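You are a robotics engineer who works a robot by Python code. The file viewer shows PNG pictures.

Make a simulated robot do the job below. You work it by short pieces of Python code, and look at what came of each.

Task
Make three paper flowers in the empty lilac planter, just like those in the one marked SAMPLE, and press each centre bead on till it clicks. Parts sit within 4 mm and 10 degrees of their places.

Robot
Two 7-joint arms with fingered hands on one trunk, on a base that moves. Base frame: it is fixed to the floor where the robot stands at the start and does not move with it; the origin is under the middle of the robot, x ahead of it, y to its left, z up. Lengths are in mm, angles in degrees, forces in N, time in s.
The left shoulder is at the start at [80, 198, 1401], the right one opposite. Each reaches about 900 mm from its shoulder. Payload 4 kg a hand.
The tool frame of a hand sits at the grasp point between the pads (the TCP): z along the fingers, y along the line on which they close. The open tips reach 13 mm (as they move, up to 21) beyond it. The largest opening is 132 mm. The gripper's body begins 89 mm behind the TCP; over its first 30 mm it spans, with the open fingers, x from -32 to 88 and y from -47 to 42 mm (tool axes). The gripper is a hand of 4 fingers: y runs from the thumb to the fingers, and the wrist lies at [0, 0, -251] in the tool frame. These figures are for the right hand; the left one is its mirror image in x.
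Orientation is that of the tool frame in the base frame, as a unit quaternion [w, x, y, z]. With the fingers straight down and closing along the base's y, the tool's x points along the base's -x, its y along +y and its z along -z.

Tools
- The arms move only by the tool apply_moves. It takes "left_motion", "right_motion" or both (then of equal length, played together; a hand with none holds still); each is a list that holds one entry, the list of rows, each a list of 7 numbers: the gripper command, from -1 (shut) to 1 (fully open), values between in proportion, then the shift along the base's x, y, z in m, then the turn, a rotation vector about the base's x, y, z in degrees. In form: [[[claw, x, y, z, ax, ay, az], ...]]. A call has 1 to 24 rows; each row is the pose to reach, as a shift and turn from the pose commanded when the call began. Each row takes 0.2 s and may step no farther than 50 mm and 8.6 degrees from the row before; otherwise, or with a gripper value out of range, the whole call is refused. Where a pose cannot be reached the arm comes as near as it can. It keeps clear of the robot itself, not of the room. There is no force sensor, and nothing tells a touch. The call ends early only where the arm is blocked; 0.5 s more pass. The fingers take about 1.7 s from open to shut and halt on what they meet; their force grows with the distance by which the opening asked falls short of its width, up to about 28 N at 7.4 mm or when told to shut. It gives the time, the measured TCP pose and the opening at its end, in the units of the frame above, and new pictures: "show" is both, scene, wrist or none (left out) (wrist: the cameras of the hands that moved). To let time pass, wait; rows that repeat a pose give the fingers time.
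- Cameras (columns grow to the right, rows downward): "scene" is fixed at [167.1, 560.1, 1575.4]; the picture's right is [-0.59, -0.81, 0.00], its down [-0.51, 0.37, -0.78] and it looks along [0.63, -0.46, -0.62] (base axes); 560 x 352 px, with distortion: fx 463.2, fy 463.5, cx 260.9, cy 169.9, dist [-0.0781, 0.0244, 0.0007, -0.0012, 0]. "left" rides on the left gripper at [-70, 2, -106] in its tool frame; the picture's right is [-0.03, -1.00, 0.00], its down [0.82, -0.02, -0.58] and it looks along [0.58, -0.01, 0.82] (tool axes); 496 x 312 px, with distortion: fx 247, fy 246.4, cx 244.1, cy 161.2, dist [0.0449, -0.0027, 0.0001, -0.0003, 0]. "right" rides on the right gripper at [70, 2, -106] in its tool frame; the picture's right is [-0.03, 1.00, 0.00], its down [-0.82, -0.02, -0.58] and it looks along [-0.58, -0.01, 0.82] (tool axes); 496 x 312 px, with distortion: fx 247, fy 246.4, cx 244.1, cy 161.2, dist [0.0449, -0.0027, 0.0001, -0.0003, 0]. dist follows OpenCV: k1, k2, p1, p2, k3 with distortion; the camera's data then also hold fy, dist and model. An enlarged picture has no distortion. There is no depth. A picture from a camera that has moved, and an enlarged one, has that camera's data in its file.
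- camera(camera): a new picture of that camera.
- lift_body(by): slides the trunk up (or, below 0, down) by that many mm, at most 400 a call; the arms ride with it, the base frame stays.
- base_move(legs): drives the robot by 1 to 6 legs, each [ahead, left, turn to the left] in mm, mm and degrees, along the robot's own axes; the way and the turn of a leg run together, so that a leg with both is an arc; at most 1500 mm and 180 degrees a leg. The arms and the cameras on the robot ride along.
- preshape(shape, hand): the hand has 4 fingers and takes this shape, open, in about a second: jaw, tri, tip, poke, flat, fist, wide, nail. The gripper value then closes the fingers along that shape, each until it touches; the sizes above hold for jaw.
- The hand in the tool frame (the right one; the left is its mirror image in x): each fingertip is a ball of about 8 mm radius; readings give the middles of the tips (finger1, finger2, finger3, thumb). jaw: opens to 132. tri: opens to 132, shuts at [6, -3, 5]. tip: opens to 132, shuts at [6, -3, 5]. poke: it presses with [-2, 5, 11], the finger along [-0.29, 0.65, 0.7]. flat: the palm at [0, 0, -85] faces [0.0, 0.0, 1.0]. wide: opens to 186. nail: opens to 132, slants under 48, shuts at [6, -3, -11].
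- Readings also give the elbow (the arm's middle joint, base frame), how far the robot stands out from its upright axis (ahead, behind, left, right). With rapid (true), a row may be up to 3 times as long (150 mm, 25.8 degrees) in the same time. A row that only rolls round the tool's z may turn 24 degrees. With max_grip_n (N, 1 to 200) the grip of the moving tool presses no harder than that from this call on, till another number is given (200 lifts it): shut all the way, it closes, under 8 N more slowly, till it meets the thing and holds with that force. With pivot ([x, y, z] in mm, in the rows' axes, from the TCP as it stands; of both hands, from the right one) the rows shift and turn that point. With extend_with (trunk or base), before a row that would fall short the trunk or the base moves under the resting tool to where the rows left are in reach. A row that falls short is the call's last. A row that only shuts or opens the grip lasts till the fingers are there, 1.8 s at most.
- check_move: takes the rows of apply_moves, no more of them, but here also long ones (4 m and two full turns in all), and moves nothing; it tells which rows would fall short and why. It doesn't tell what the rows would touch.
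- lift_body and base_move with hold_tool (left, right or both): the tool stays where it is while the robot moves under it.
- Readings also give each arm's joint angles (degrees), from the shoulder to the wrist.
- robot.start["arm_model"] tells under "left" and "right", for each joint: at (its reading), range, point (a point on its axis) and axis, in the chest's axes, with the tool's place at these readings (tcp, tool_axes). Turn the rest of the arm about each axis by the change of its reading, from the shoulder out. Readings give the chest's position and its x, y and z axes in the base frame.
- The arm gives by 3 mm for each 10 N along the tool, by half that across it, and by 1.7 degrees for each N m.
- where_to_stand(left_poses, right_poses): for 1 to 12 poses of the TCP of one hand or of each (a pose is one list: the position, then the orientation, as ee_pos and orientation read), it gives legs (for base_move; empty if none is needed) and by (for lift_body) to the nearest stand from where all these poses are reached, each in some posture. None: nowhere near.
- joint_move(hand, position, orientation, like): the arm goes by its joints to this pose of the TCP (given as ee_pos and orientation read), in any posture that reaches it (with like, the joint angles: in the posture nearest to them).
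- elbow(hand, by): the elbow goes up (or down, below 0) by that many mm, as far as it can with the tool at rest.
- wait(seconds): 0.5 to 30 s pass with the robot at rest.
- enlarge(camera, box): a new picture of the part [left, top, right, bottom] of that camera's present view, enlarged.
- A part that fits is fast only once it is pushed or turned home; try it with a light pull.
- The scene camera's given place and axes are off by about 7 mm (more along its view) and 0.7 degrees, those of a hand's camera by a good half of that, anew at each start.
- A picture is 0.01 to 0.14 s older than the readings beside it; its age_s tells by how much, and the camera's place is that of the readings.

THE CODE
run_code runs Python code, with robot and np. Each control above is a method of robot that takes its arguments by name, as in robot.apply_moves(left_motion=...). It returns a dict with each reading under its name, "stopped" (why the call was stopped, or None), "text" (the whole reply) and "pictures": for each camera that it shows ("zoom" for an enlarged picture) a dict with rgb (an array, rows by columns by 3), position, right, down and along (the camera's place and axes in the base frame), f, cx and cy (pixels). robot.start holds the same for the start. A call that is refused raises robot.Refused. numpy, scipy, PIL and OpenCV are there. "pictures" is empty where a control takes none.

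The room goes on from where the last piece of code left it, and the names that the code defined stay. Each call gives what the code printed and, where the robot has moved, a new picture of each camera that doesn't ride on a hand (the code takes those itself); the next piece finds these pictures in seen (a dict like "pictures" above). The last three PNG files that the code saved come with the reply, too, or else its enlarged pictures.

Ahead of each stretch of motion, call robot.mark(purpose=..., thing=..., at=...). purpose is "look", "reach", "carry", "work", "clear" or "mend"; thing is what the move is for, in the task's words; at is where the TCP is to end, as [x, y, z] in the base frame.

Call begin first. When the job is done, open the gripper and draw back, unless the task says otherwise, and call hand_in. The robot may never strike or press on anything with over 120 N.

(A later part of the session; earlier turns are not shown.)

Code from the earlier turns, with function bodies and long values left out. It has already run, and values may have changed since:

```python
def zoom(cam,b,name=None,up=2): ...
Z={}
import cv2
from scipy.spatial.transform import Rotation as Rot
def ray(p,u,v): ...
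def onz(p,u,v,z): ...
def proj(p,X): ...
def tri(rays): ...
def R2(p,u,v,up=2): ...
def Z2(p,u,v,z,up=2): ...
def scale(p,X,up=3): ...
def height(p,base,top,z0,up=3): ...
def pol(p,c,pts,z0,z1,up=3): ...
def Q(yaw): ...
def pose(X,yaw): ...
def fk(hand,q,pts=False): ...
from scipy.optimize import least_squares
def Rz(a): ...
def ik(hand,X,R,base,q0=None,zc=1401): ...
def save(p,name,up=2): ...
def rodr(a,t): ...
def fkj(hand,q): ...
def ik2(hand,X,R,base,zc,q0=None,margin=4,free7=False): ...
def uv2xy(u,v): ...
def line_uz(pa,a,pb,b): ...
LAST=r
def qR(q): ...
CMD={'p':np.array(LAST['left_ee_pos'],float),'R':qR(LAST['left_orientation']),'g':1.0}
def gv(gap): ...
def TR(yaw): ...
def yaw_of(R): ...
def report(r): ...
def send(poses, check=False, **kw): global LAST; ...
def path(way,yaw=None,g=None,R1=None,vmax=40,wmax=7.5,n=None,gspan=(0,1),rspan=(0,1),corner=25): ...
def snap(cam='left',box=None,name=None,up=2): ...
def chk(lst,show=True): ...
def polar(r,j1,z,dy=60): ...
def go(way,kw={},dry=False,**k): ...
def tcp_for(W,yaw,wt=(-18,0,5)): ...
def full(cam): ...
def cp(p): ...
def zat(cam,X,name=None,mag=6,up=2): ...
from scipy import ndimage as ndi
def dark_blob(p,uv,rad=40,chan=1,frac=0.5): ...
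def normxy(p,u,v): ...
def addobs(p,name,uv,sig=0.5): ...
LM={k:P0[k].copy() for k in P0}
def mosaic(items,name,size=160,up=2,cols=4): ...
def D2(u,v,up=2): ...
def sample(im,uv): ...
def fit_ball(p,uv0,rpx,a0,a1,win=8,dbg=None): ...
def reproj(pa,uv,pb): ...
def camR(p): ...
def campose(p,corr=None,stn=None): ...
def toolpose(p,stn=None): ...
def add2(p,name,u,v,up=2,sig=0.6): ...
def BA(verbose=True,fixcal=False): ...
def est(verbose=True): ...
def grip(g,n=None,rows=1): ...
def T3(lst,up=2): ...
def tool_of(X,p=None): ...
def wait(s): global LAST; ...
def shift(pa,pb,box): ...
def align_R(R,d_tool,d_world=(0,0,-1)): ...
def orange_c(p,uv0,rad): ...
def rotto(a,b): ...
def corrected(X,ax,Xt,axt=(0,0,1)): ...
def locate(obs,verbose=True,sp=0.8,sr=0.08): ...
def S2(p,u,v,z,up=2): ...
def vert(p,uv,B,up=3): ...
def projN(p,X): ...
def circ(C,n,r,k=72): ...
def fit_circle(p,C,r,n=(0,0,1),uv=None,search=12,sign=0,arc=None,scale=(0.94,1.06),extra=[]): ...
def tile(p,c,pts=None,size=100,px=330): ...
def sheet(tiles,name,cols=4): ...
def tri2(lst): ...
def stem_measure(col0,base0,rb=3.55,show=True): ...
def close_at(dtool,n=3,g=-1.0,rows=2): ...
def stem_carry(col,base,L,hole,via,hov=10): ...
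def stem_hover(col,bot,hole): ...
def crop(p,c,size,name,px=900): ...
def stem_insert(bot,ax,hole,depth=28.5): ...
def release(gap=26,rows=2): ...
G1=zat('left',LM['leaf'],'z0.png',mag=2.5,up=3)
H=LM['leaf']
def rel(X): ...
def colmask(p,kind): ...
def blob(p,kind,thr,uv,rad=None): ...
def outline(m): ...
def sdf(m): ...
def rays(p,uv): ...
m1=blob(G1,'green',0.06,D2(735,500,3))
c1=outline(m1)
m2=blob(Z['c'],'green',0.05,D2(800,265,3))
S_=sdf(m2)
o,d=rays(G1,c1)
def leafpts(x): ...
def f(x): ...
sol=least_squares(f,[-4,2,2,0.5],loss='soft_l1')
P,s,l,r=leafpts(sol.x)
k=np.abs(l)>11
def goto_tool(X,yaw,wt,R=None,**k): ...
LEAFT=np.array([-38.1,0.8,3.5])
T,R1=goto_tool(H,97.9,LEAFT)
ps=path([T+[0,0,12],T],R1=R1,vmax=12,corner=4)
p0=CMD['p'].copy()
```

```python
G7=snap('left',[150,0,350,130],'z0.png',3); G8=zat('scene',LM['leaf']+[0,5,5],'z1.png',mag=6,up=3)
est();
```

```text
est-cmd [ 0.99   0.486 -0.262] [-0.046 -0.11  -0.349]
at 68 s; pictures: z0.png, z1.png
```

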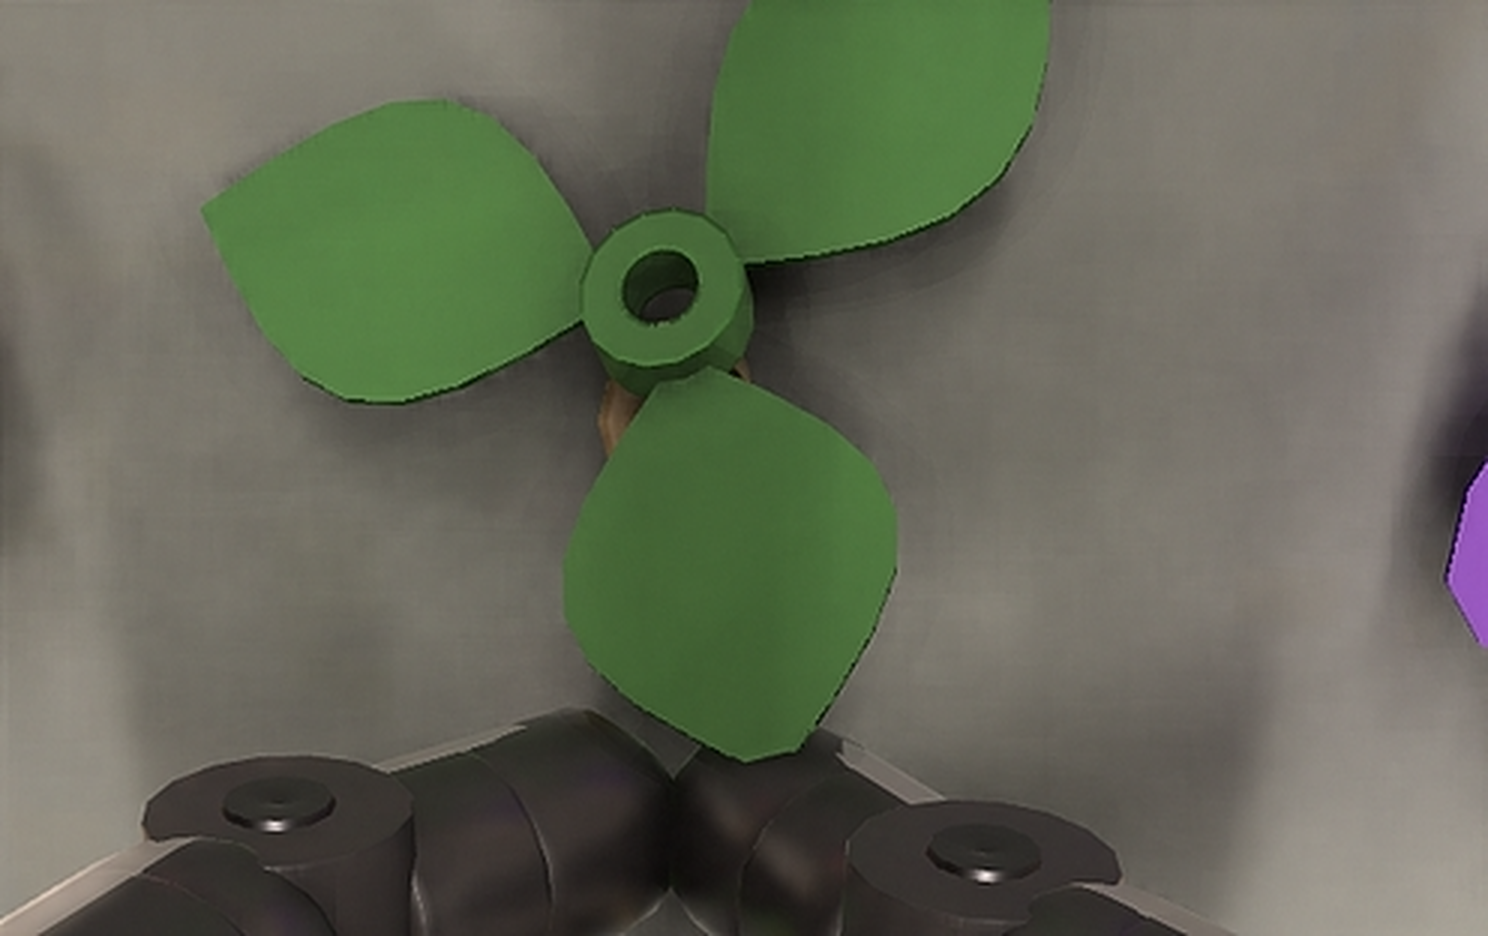

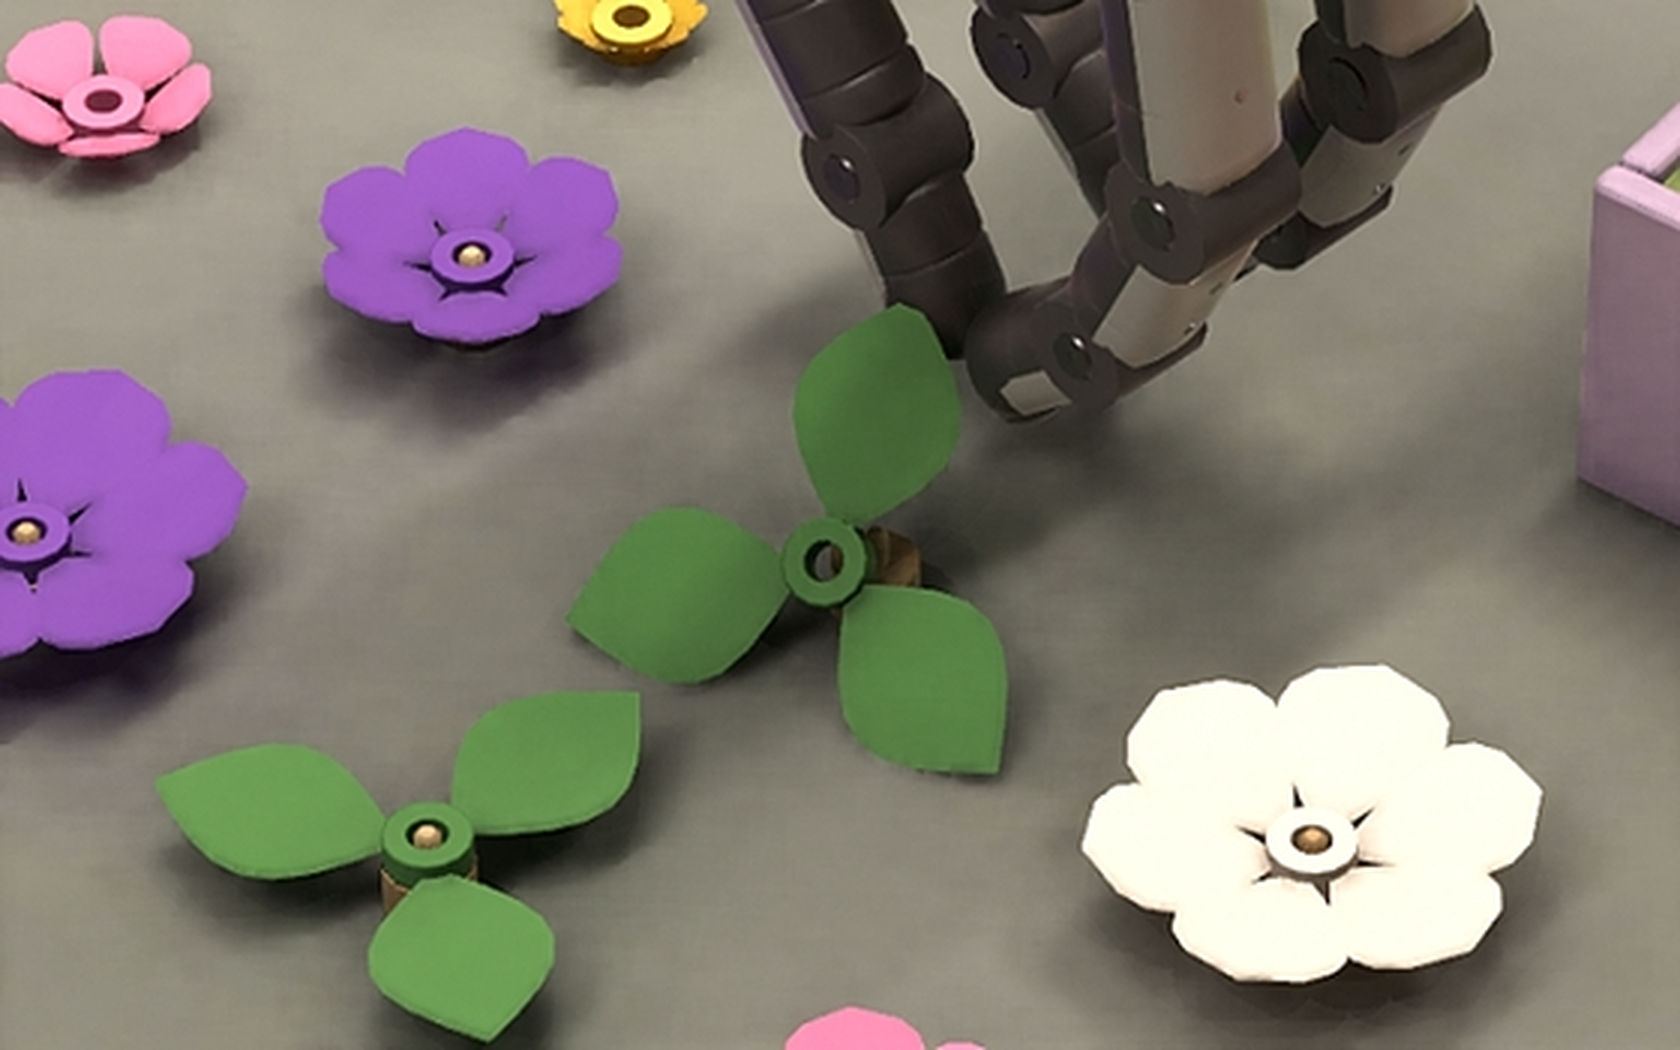

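```python
q=(P-H)@Rz(37.8)   # leaf frame: hub top at origin, blades at 0,120,240 deg
keep=np.hypot(q[:,0],q[:,1])>9
LEAF=q[keep][::6]
def fitpose(model,views,X0,R0,holes=[],prior=None,fs=1.0,off=0.3):
    """views: (picture, sdf, valid mask or None); holes: (picture, uv)"""
    def f(x):
        R=Rot.from_rotvec(x[3:]/50).as_matrix()@R0; Pw=model@R.T+X0+x[:3]; res=[]
        for p,S_,val in views:
            uv=projN(p,Pw); H_,W_=S_.shape; ins=(uv[:,0]>2)&(uv[:,0]<W_-3)&(uv[:,1]>2)&(uv[:,1]<H_-3)
            w=ins*1.0 if val is None else ins*ndi.map_coordinates(val,[uv[:,1],uv[:,0]],order=1,mode='nearest')
            res.append(ndi.map_coordinates(S_,[uv[:,1],uv[:,0]],order=1,mode='nearest')*w*np.sqrt(60/len(model)))
        for p,uv in holes: res.append((projN(p,X0+x[:3])[0]-uv)*3)
        if prior: res.append(x[3:]/50/np.radians(prior))
        return np.concatenate(res)
    sol=least_squares(f,np.zeros(6),loss='cauchy',f_scale=fs*0.6,diff_step=None,x_scale=1.0,jac='3-point') 
    x=sol.x; return X0+x[:3],Rot.from_rotvec(x[3:]/50).as_matrix()@R0,np.median(np.abs(sol.fun))
hub,e=T3([(G7,661,287),(G8,825,560)],3); tA,e2=T3([(G7,202,210),(G8,998,772)],3); print(hub,e,tA,e2,np.linalg.norm(tA-hub))
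def fi(x):
    R=Rot.from_rotvec(x).as_matrix()@Rz(37.8); tips=np.array([[36*np.cos(a),36*np.sin(a),-.6] for a in np.radians([0,120,240])])@R.T+hub
    return np.r_[projN(G8,tips[0])[0]-D2(567,620,3),tips[1]-tA,(projN(G8,tips[2])[0]-D2(905,300,3))*0.3]
s_=least_squares(fi,[-0.7,0,0]); R0_=Rot.from_rotvec(s_.x).as_matrix()@Rz(37.8); print(s_.fun)
va=[(G7,sdf(blob(G7,'green',0.06,D2(700,330,3))),None),(G8,sdf(blob(G8,'green',0.05,D2(850,570,3))),None)]
Xl,Rl,err=fitpose(LEAF,va,hub,R0_,holes=[(G7,D2(661,287,3)),(G8,D2(825,560,3))]); print(Xl,Rl[:,2],np.degrees(np.arccos(Rl[2,2])),err)
Pw=LEAF@Rl.T+Xl; print('lowest',Pw[:,2].min(),'tips',np.array([[36*np.cos(a),36*np.sin(a),-.6] for a in np.radians([0,120,240])])@Rl.T+Xl)
print('peg tip in leaf frame',Rl.T@(H-Xl),'peg top',Rl.T@(H-[0,0,5]-Xl))
t,R=est(); print('balls',[t+R@np.array(b) for b in [[-18,7,5.5],[-18,-7,5.5]]])
sheet([tile(G7,projN(G7,Xl)[0],projN(G7,Pw),380,600),tile(G8,projN(G8,Xl)[0],projN(G8,Pw),220,600)],'m.png')
```

```text
[800.934 100.635 842.669] [0.461 0.461] [767.153  98.128 829.646] [0.458 0.458] 36.29139635787964
[ 0.105 -0.013  0.247 -0.288  0.218  0.606 -0.409]
[800.872 101.277 842.67 ] [-0.299  0.619  0.726] 43.43737998936626 0.35032019309883633
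lowest 827.040800276831 tips [[823.21  126.341 829.664]
 [767.237  98.867 830.053]
 [812.709  77.506 866.985]]
peg tip in leaf frame [-4.966 -3.933 -9.962] peg top [ -3.22   -0.971 -13.593]
est-cmd [ 0.99   0.486 -0.262] [-0.046 -0.11  -0.349]
balls [array([801.007,  69.703, 863.177]), array([814.879,  71.592, 863.204])]
at 68 s; pictures: m.png
```

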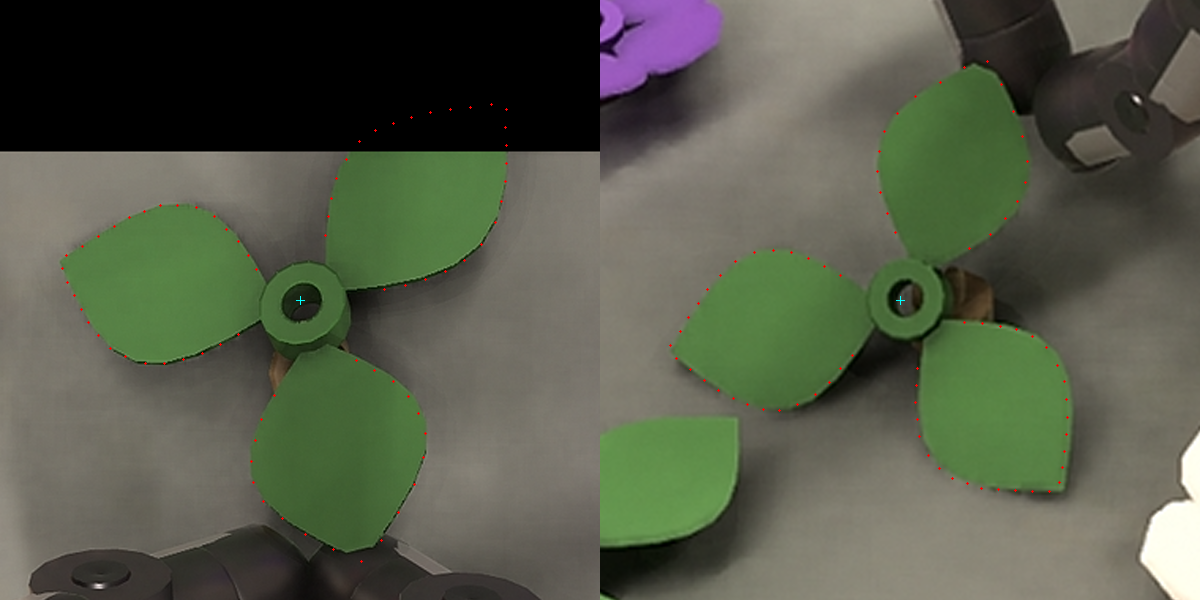

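```python
ang=np.degrees(np.arctan2(LEAF[:,1],LEAF[:,0]))
a0=Pw[np.abs(ang)<60]; a1=Pw[np.abs(ang-120)<60]
c0=a0[a0[:,2].argmin()]; c1=a1[a1[:,2].argmin()]; print(c0,c1)
axis=(c0-c1); axis[2]=0; axis/=np.linalg.norm(axis)
ball=t+R@np.array([-18,-7,5.5])
def rot_about(X,deg): return c0+Rot.from_rotvec(axis*np.radians(deg)).as_matrix()@(X-c0)
sg=1 if rot_about(ball,5)[2]<ball[2] else -1
for d_ in [0,5,10,13,16,20]:
    Rr=Rot.from_rotvec(axis*np.radians(sg*d_)).as_matrix(); print(d_,rot_about(ball,sg*d_),'pin tip in leaf',(Rr@Rl).T@(H-rot_about(Xl,sg*d_)))
p0=CMD['p'].copy()
ps=[(p0+rot_about(ball,sg*d_)-ball,CMD['R'],-1.0) for d_ in [1.5,4,7,10,13,16,19]]
pe=ps[-1][0]
ps+=[(pe+[1.5,-4,-1],CMD['R'],-1.0),(pe+[4,-10,0],CMD['R'],-1.0),(pe+[5,-15,6],CMD['R'],-1.0),(pe+[3,-14,22],CMD['R'],-1.0)]
print(np.array([p[0] for p in ps]))
robot.mark(purpose='mend',thing='leaf',at=[float(a) for a in ps[-1][0]])
send(ps)
G9=snap('left',[150,0,350,130],'z0.png',2); G10=zat('scene',LM['leaf']+[0,5,5],'z1.png',mag=6,up=2)
```

```text
[808.775 121.3   827.041] [780.28  107.377 827.197]
0 [814.879  71.592 863.204] pin tip in leaf [-4.966 -3.933 -9.962]
5 [816.184  68.922 858.94 ] pin tip in leaf [-5.299 -4.486 -7.56 ]
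10 [817.32   66.596 854.434] pin tip in leaf [-5.524 -4.856 -5.11 ]
13 [817.918  65.373 851.628] pin tip in leaf [-5.608 -4.989 -3.625]
16 [818.45   64.284 848.754] pin tip in leaf [-5.652 -5.054 -2.135]
20 [819.055  63.044 844.831] pin tip in leaf [-5.649 -5.037 -0.144]
[[809.783  51.468 867.635]
 [810.431  50.141 865.496]
 [811.154  48.662 862.848]
 [811.816  47.308 860.117]
 [812.413  46.085 857.31 ]
 [812.945  44.996 854.437]
 [813.411  44.043 851.504]
 [814.911  40.043 850.504]
 [817.411  34.043 851.504]
 [818.411  29.043 857.504]
 [816.411  30.043 873.504]]
t 71.0 cmd [816.411  30.043 873.504] yaw 98.1 err [-0.511  1.057  0.496] rot [-0.021 -0.093 -0.24 ] gap 0.0 stopped None
   tips [[-17.7, 7.1, 4.7], [18.8, 5.8, 5.7], [17.8, -6.5, 5.9], [-18.3, -4.1, 4.8]] q [42.3, -16.0, 39.0, 76.5, 136.9, 123.4, -41.0] chest [277.9, -119.7, 1412.9]
at 71 s; pictures: scene, z0.png, z1.png
```

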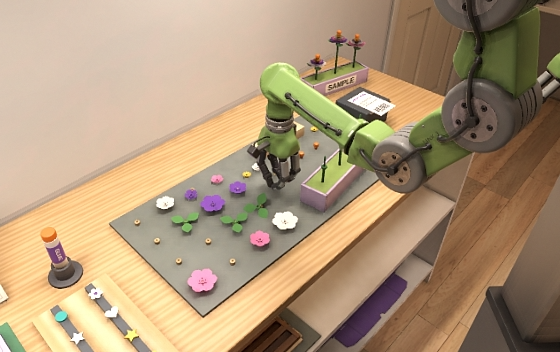

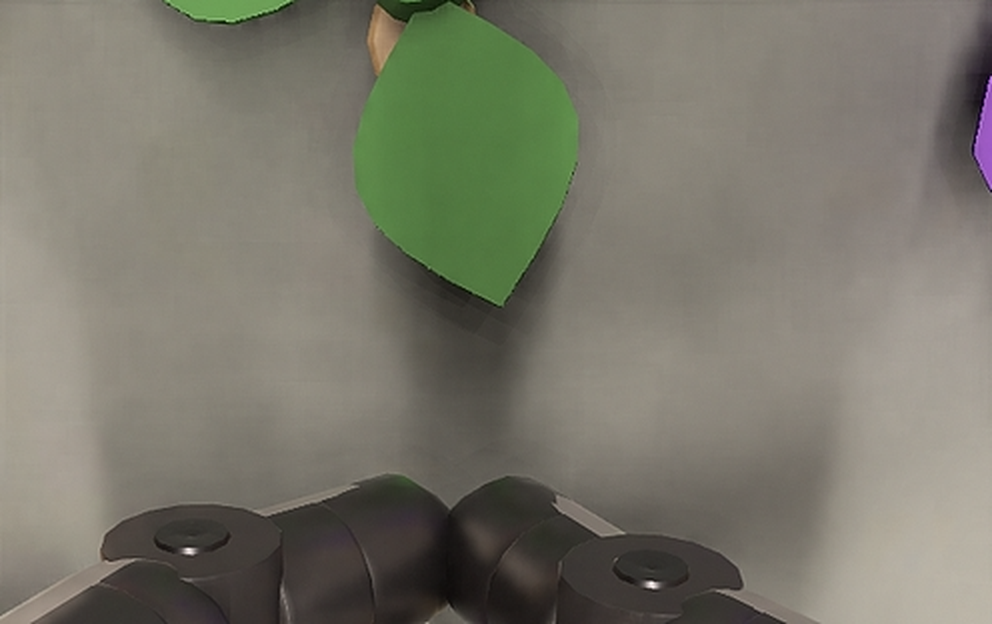

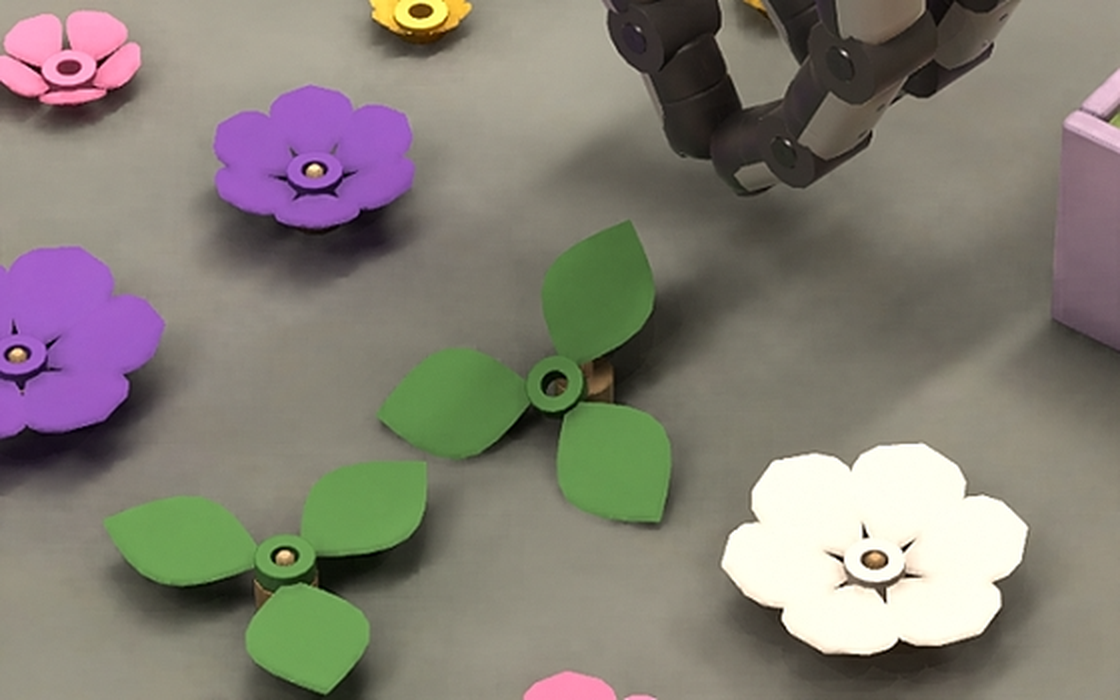

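```python
Rr=Rot.from_rotvec(axis*np.radians(sg*10)).as_matrix()
va=[(G9,sdf(blob(G9,'green',0.06,D2(470,150))),None),(G10,sdf(blob(G10,'green',0.05,D2(570,390))),None)]
Xl,Rl,err=fitpose(LEAF,va,rot_about(Xl,sg*10),Rr@Rl,holes=[(G10,D2(554,383))]); print(Xl,Rl[:,2],np.degrees(np.arccos(Rl[2,2])),err)
Pw=LEAF@Rl.T+Xl; print('lowest',Pw[:,2].min(),'peg tip in leaf frame',Rl.T@(H-Xl))
sheet([tile(G9,projN(G9,Xl)[0]+[0,100],projN(G9,Pw),380,500),tile(G10,projN(G10,Xl)[0],projN(G10,Pw),220,500)],'m.png')
def leaf_tool(Rl,k):
    bx=Rl@np.array([np.cos(np.radians(120*k)),np.sin(np.radians(120*k)),0]); z=-Rl[:,2]
    return np.array([bx,np.cross(z,bx),z]).T
Rg=leaf_tool(Rl,2); print(yaw_of(Rg),Rg)
LEAFT=np.array([-18-9.7,0.3,6.0-2.2])
Tg=Xl-Rg@LEAFT; print(Tg)
for y in [19,15]:
    for b in [[-18,y,6],[-18,-y,6],[18,y,6],[18,-y,6]]:
        B=Tg+Rg@np.array(b); dp=np.hypot(max(np.hypot(*(B-H)[:2])-6.5,0),max(B[2]-834.5,0))
        print(y,b,B,'peg',round(dp,1),'leaf',round(np.linalg.norm(Pw-B,axis=1).min(),1))
```

```text
[800.607  99.563 839.62 ] [-0.228  0.435  0.871] 29.394814458029682 0.12707911413262535
lowest 827.8086904549994 peg tip in leaf frame [-5.384 -6.599 -4.849]
115.65285758439767 [[ 0.377 -0.898  0.228]
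 [-0.786 -0.441 -0.435]
 [ 0.491 -0.015 -0.871]]
[810.458  79.588 856.525]
19 [-18, 19, 6] [787.984  82.747 842.175] peg 13.3 leaf 8.4
19 [-18, -19, 6] [822.091  99.492 842.759] peg 16.4 leaf 8.3
19 [18, 19, 6] [801.565  54.469 859.836] peg 38.8 leaf 19.5
19 [18, -19, 6] [835.671  71.214 860.42 ] peg 40.2 leaf 20.0
15 [-18, 15, 6] [791.574  84.51  842.236] peg 10.4 leaf 6.8
15 [-18, -15, 6] [818.501  97.729 842.697] peg 13.0 leaf 7.3
15 [18, 15, 6] [805.155  56.232 859.897] peg 37.5 leaf 16.6
15 [18, -15, 6] [832.081  69.451 860.358] peg 38.6 leaf 17.1
at 71 s; pictures: m.png
```

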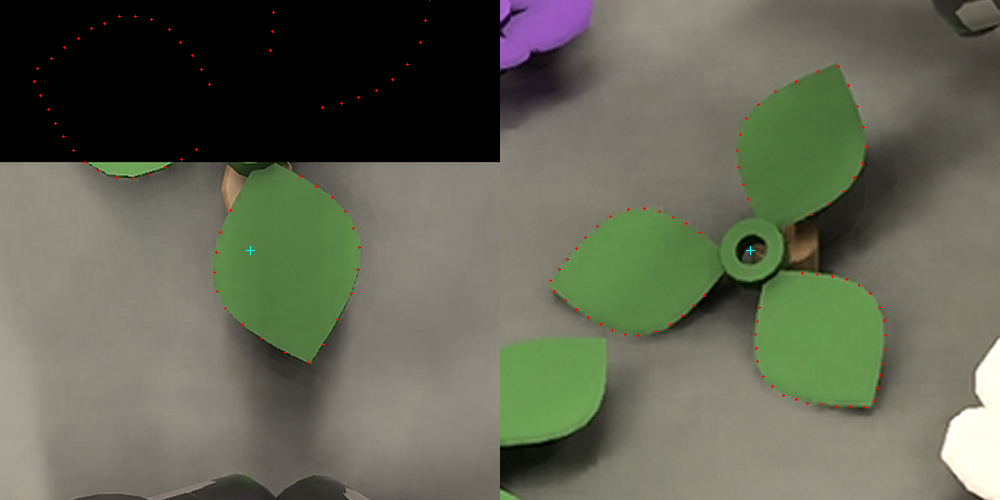

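```python
n=Rl[:,2]
LT=np.array([-18-10.8,0.3,3.8])
Tg=Xl-Rg@LT
robot.mark(purpose='mend',thing='leaf',at=[float(a) for a in Tg])
go([[812,55,892],Tg+n*36,Tg+n*25],R1=Rg,g=gv(24),vmax=20,corner=8)
def leaf_fit(Xl,Rl,mag=2.3,prior=None):
    pa=zat('left',Xl,mag=mag); pS=zat('scene',Xl)
    va=[(pa,sdf(blob(pa,'green',0.06,projN(pa,Xl)[0])),finger_valid(pa)),(pS,sdf(blob(pS,'green',0.05,projN(pS,Xl)[0])),finger_valid(pS))]
    X,R_,err=fitpose(LEAF,va,Xl,Rl,fs=8,prior=prior); X,R_,err=fitpose(LEAF,va,X,R_,prior=prior)
    Pw=LEAF@R_.T+X
    sheet([tile(pa,projN(pa,X)[0],projN(pa,Pw),380,500),tile(pS,projN(pS,X)[0],projN(pS,Pw),240,500)],'m.png')
    print('leaf',X,'n',R_[:,2],'tilt %.1f'%np.degrees(np.arccos(R_[2,2])),'err %.2f'%err,'tool',tool_of(X))
    return X,R_
def finger_valid(p):
    im=ndi.gaussian_filter(p['rgb'].astype(float),(1,1,0)); mx=im.max(2); mn=im.min(2)
    dark=(mx<85)&((im[:,:,1]-im[:,:,0])<4)&(mx-mn<25)
    dark=ndi.binary_opening(dark,iterations=4)
    return ndi.gaussian_filter(1.0-ndi.binary_dilation(dark,iterations=4),1.5)
Xl,Rl=leaf_fit(Xl,Rl); est();
```

```text
t 72.8 cmd [805.167  89.587 878.846] yaw 115.7 err [0.633 0.413 0.154] rot [-0.06  -0.102 -0.126] gap 23.4 stopped None
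   tips [[-18.3, 20.2, 5.0], [17.5, 19.8, 5.2], [17.6, -20.1, 5.0], [-18.2, -20.3, 4.7]] q [71.8, -7.0, 18.7, 86.9, 165.1, 126.4, -49.2] chest [278.4, -118.5, 1413.1]
leaf [800.745  99.467 839.906] n [-0.21   0.457  0.864] tilt 30.2 err 0.25 tool [-28.827   0.598  28.717]
est-cmd [0.361 0.037 0.255] [-0.104 -0.07  -0.149]
at 73 s; pictures: scene, m.png
```

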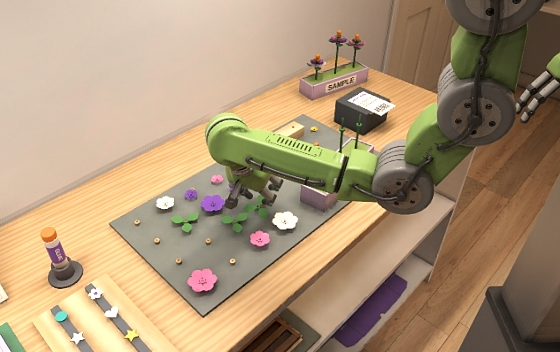

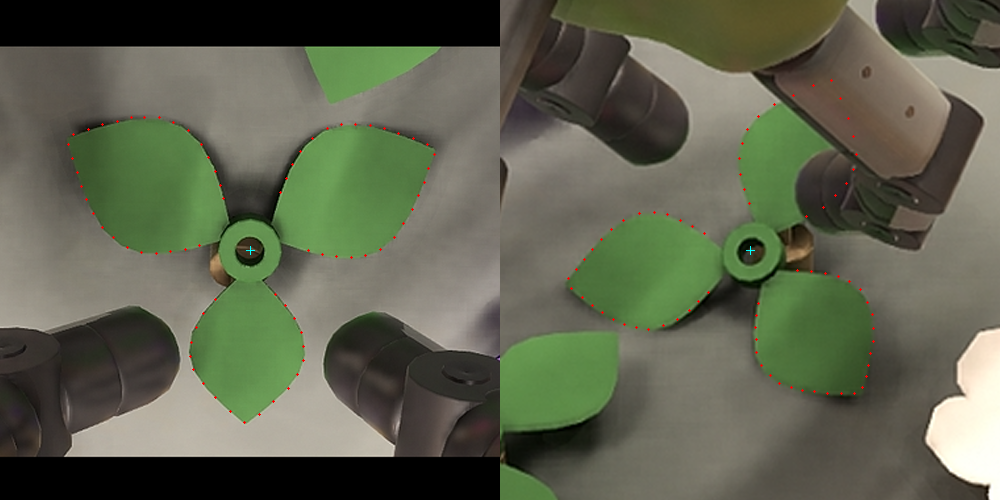

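```python
c=tool_of(Xl); LEAFT=np.array([-27.8,0.4,2.9]); d=c-LEAFT; print(d)
p0=CMD['p'].copy(); Rc=CMD['R']
ps=[(p0+Rc@np.array([0,0,z]),Rc,CMD['g']) for z in [4,12,19,23.5]]+[(p0+Rc@d,Rc,CMD['g']),(p0+Rc@d,Rc,-1.0)]
send(ps,max_grip_n=3)
Xl,Rl=leaf_fit(Xl,Rl)
G11=zat('left',Xl,'z0.png',mag=2.5,up=2)
```

```text
[-1.027  0.198 25.817]
t 74.2 cmd [810.495  79.088 855.846] yaw 115.7 err [-4.595  8.912 19.654] rot [-0.06  -0.102 -0.126] gap 23.4 stopped None
   tips [[-18.3, 20.2, 5.0], [17.5, 19.8, 5.2], [17.6, -20.1, 5.0], [-18.2, -20.3, 4.7]] q [71.4, -3.5, 10.8, 91.5, 165.0, 126.6, -48.9] chest [278.1, -118.5, 1413.1]
leaf [801.361  99.257 839.281] n [-0.217  0.46   0.861] tilt 30.6 err 0.21 tool [-28.73   -0.934  24.7  ]
at 74 s; pictures: scene, m.png, z0.png
```

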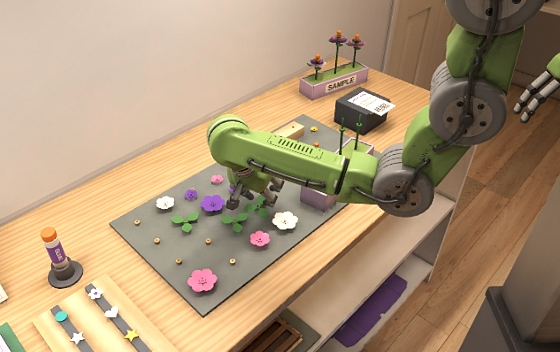

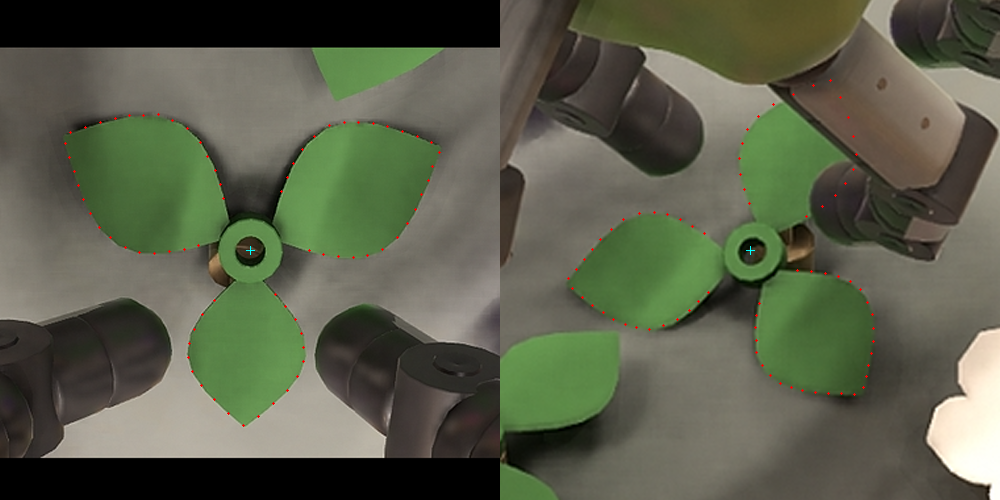

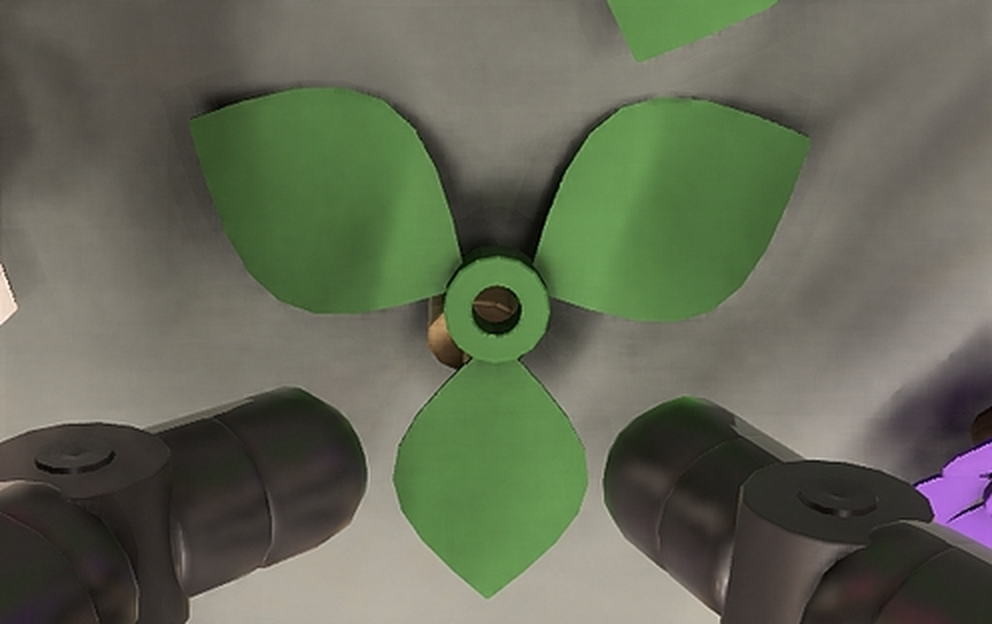

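```python
print([l for l in LAST['text'].split('\n') if 'reach' in l])
def cmd_tips():
    r=robot.check_move(left_motion=[[[CMD['g'],0,0,0,0,0,0]]]); return np.array(r['left fingertips at the last pose, as now bent (base frame)'],float)
ct=cmd_tips(); tt=np.array(LAST['left_fingertips']); pc=(ct-tt@CMD['R'].T).mean(0); print(ct,pc,LAST['left_ee_pos'],est(False)[0])
CMD['p']=pc; CMD['g']=gv(24)
_send=send
def send(poses,check=False,**kw):
    if not check:
        t=_send(poses,check=True)['text'].split('\n')[0]
        if 'every row' not in t: raise RuntimeError('not run: '+t)
    r=_send(poses,check=check,**kw)
    if not check and (r['stopped'] or 'out of reach' in r['text']): raise RuntimeError(r['text'])
    return r
Xl0,Rl0=np.array([800.745,99.467,839.906]),Rl
ballT=np.array([-18,0.0,5.5])
t,R=est(False); c=tool_of(Xl); d=c-LEAFT; print(d)
for a in [4,7,10,14]:
    R1=CMD['R']@Rot.from_euler('y',a,degrees=True).as_matrix()
    B=CMD['p']+CMD['R']@(d+ballT); T=B-R1@ballT
    print(a,np.degrees(np.arccos(-R1[2,2])),send([(T+n*18,R1,CMD['g']),(T,R1,CMD['g']),(T+[0,0,30],R1,CMD['g'])],check=True)['text'].split('\n')[0][:150])
```

```text
['left hand out of reach, approached as far as the arm can: row 2 (row 2: joint 5 at its end (1 is at the shoulder); short by 7.0 mm and 0.0 degrees)']
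[[782.  91. 862.]
 [796.  62. 880.]
 [832.  80. 880.]
 [818. 108. 863.]] [805.907  87.093 875.755] [805.9, 88.0, 875.5] [805.671  86.99  874.88 ]
[-0.93  -1.334 21.8  ]
4 33.39306768201107 left hand would fall short: row 1, 2, 3 (row 1: joint 5 at its end (1 is at the shoulder); short by 3.0 mm and 4.0 degrees; another posture of the arm
7 36.391983547437675 left hand would fall short: row 1, 2, 3 (row 1: joint 5 at its end (1 is at the shoulder); short by 3.0 mm and 7.0 degrees; another posture of the arm
10 39.39104332992178 left hand would fall short: row 1, 2, 3 (row 1: joint 5 at its end (1 is at the shoulder); short by 3.0 mm and 10.0 degrees; another posture of the ar
14 43.389961021892965 left hand would fall short: row 1, 2, 3 (row 1: joint 5 at its end (1 is at the shoulder); short by 3.0 mm and 14.0 degrees; another posture of the ar
at 74 s; pictures: scene
```

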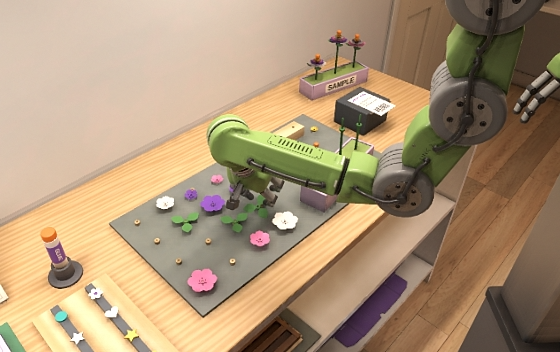

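```python
for a in [-4,-7,-10,-14]:
    R1=CMD['R']@Rot.from_euler('y',a,degrees=True).as_matrix()
    B=CMD['p']+CMD['R']@(d+ballT); T=B-R1@ballT
    print(a,np.degrees(np.arccos(-R1[2,2])),send([(T+n*18,R1,CMD['g']),(T,R1,CMD['g']),(T+[0,0,30],R1,CMD['g'])],check=True)['text'].split('\n')[0][:150])
    print('  far ball vs leaf',np.linalg.norm(LEAF@Rl.T+Xl-(T+R1@[18,6,5.5]),axis=1).min())
```

```text
-4 25.397056186267157 every row is in reach
  far ball vs leaf 12.054508712203575
-7 22.39922273920765 every row is in reach
  far ball vs leaf 12.72689888309052
-10 19.402020232384256 every row is in reach
  far ball vs leaf 13.551860388941384
-14 15.40736937928353 every row is in reach
  far ball vs leaf 14.841041266929382
at 74 s; pictures: scene
```

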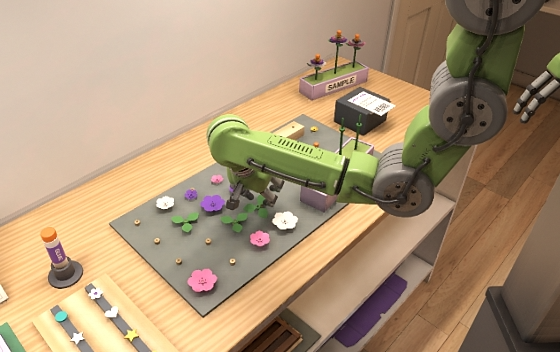

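```python
d=np.array([-0.95,-0.9,21.8])
R0c=CMD['R'].copy(); p0=CMD['p'].copy(); B0=p0+R0c@ballT
ps=[]
for z,a,f_ in [(3,-3,0.3),(9,-6,0.6),(16,-7,0.6),(20,-7,0.7),(21.8,-7,1)]:
    R1=R0c@Rot.from_euler('y',a,degrees=True).as_matrix(); B=B0+R0c@np.array([d[0]*(f_ if z>21 else 0),d[1]*f_,z]); ps.append((B-R1@ballT,R1,CMD['g']))
ps.append((ps[-1][0],ps[-1][1],-1.0))
send(ps,max_grip_n=3)
Xl,Rl=leaf_fit(Xl,Rl)
G11=zat('left',Xl,'z0.png',mag=2.5,up=2)
```

```text
t 76.4 cmd [812.044  77.371 854.625] yaw 115.8 err [ 1.056 -1.071 -0.725] rot [ 0.095  0.016 -0.239] gap 5.9 stopped None
   tips [[-18.2, 13.8, 4.6], [18.5, 6.7, 5.9], [18.0, -7.5, 4.4], [-17.7, -12.9, 4.8]] q [65.0, -3.5, 9.9, 91.4, 161.5, 120.1, -41.0] chest [278.1, -118.8, 1413.1]
leaf [801.84   98.626 842.69 ] n [0.006 0.447 0.895] tilt 26.5 err 0.20 tool [-26.784   0.16    1.131]
at 76 s; pictures: scene, m.png, z0.png
```

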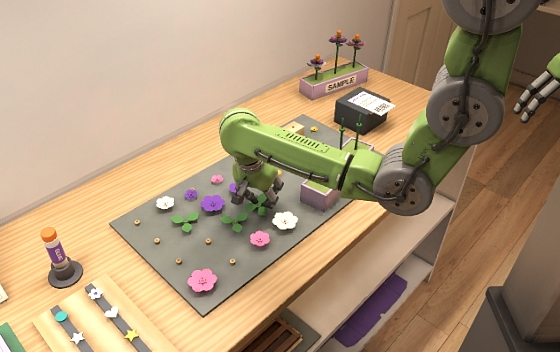

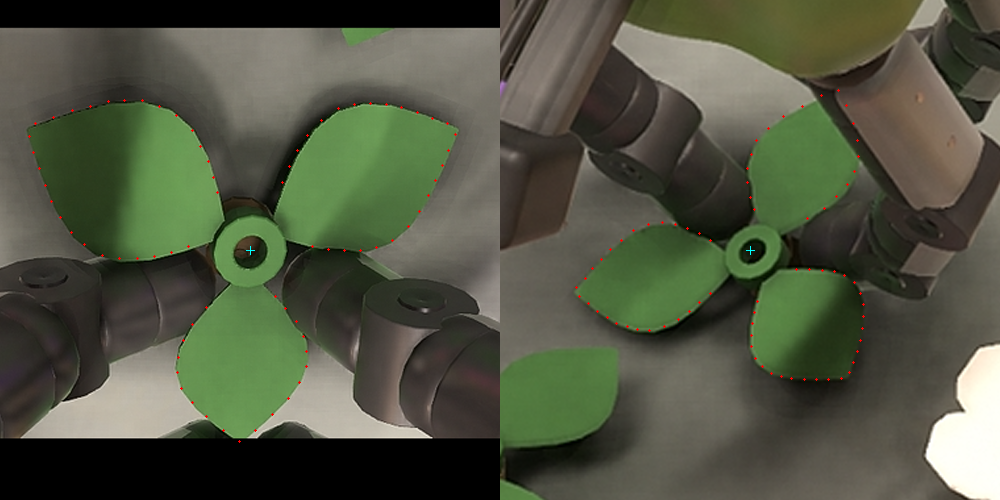

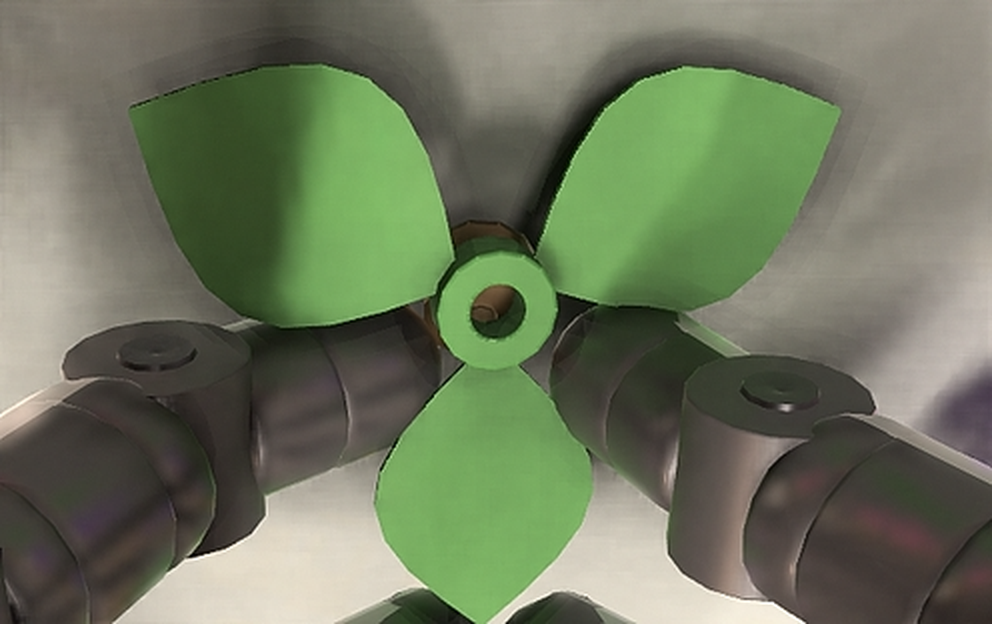

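```python
def inhand(X,Rp):
    t,R=est(False); return R.T@(X-t),R.T@Rp
c0_,R0_=inhand(Xl,Rl); print(c0_,R0_[:,2])
wait(1.5)
Xl,Rl=leaf_fit(Xl,Rl); c1_,R1_=inhand(Xl,Rl); print(c1_,R1_[:,2])
G12=zat('left',Xl,'z0.png',mag=4,up=2); G13=zat('scene',Xl,'z1.png',mag=6,up=2)
```

```text
[-26.784   0.16    1.131] [-0.033 -0.216 -0.976]
t 77.9 cmd [812.044  77.371 854.625] yaw 115.8 err [-0.544 -0.171  0.375] rot [ 0.135  0.123 -0.155] gap 0.1 stopped None
   tips [[-18.6, 8.9, 6.6], [17.7, 5.4, 7.8], [17.9, -6.2, 6.6], [-17.8, -6.3, 4.8]] q [65.0, -3.6, 10.0, 91.5, 161.4, 120.4, -41.1] chest [277.4, -120.0, 1413.0]
leaf [798.36   98.806 850.815] n [0.567 0.329 0.755] tilt 41.0 err 0.32 tool [-25.525   2.441  -5.758]
[-25.525   2.441  -5.758] [ 0.237 -0.667 -0.707]
at 78 s; pictures: scene, m.png, z0.png, z1.png
```

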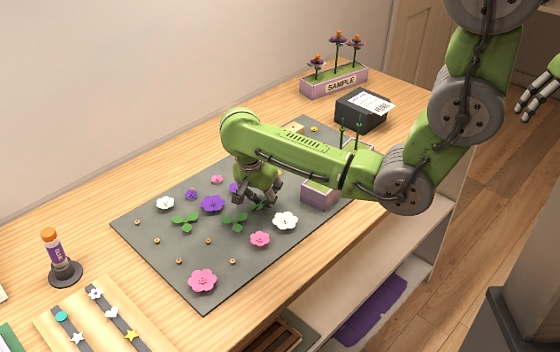

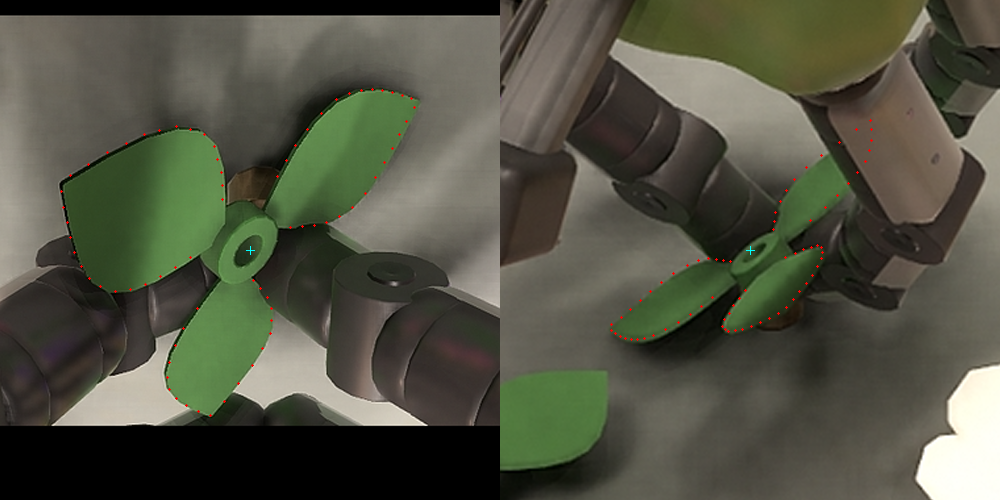

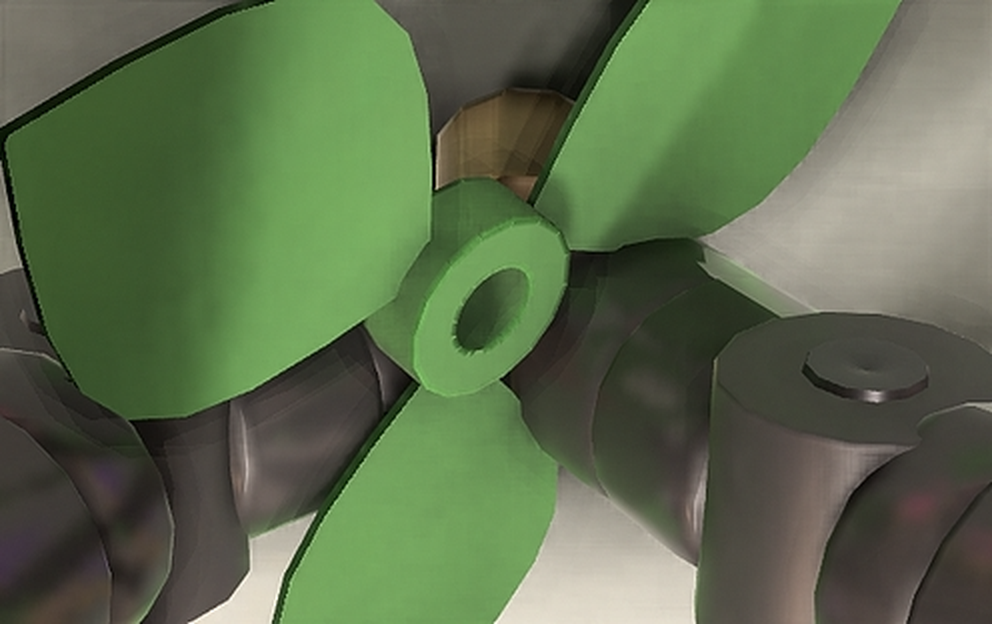

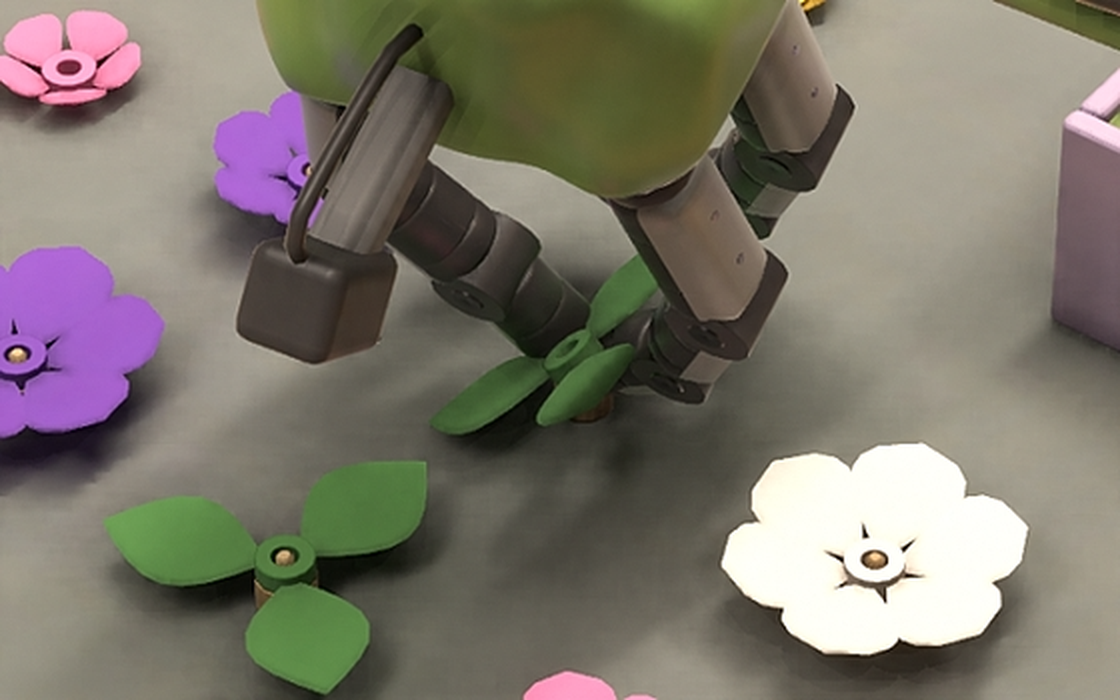

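```python
robot.mark(purpose='mend',thing='leaf',at=[808,85,900])
p0=CMD['p'].copy(); Rc=CMD['R']
send([(p0,Rc,gv(g)) for g in [5,9,13,17,21,26,32,38]])
G14=snap('left',[140,0,350,160],'z0.png'); G15=zat('scene',H+[0,8,5],'z1.png')
```

```text
t 81.5 cmd [812.044  77.371 854.625] yaw 115.8 err [-0.444  0.529 -1.225] rot [ 0.19  -0.043 -0.22 ] gap 36.7 stopped None
   tips [[-18.1, 27.3, 5.9], [18.7, 26.9, 5.6], [17.8, -27.7, 6.1], [-18.3, -27.4, 4.8]] q [65.1, -3.6, 9.8, 91.4, 161.5, 120.1, -41.1] chest [277.4, -119.9, 1413.0]
at 81 s; pictures: scene, z0.png, z1.png
```

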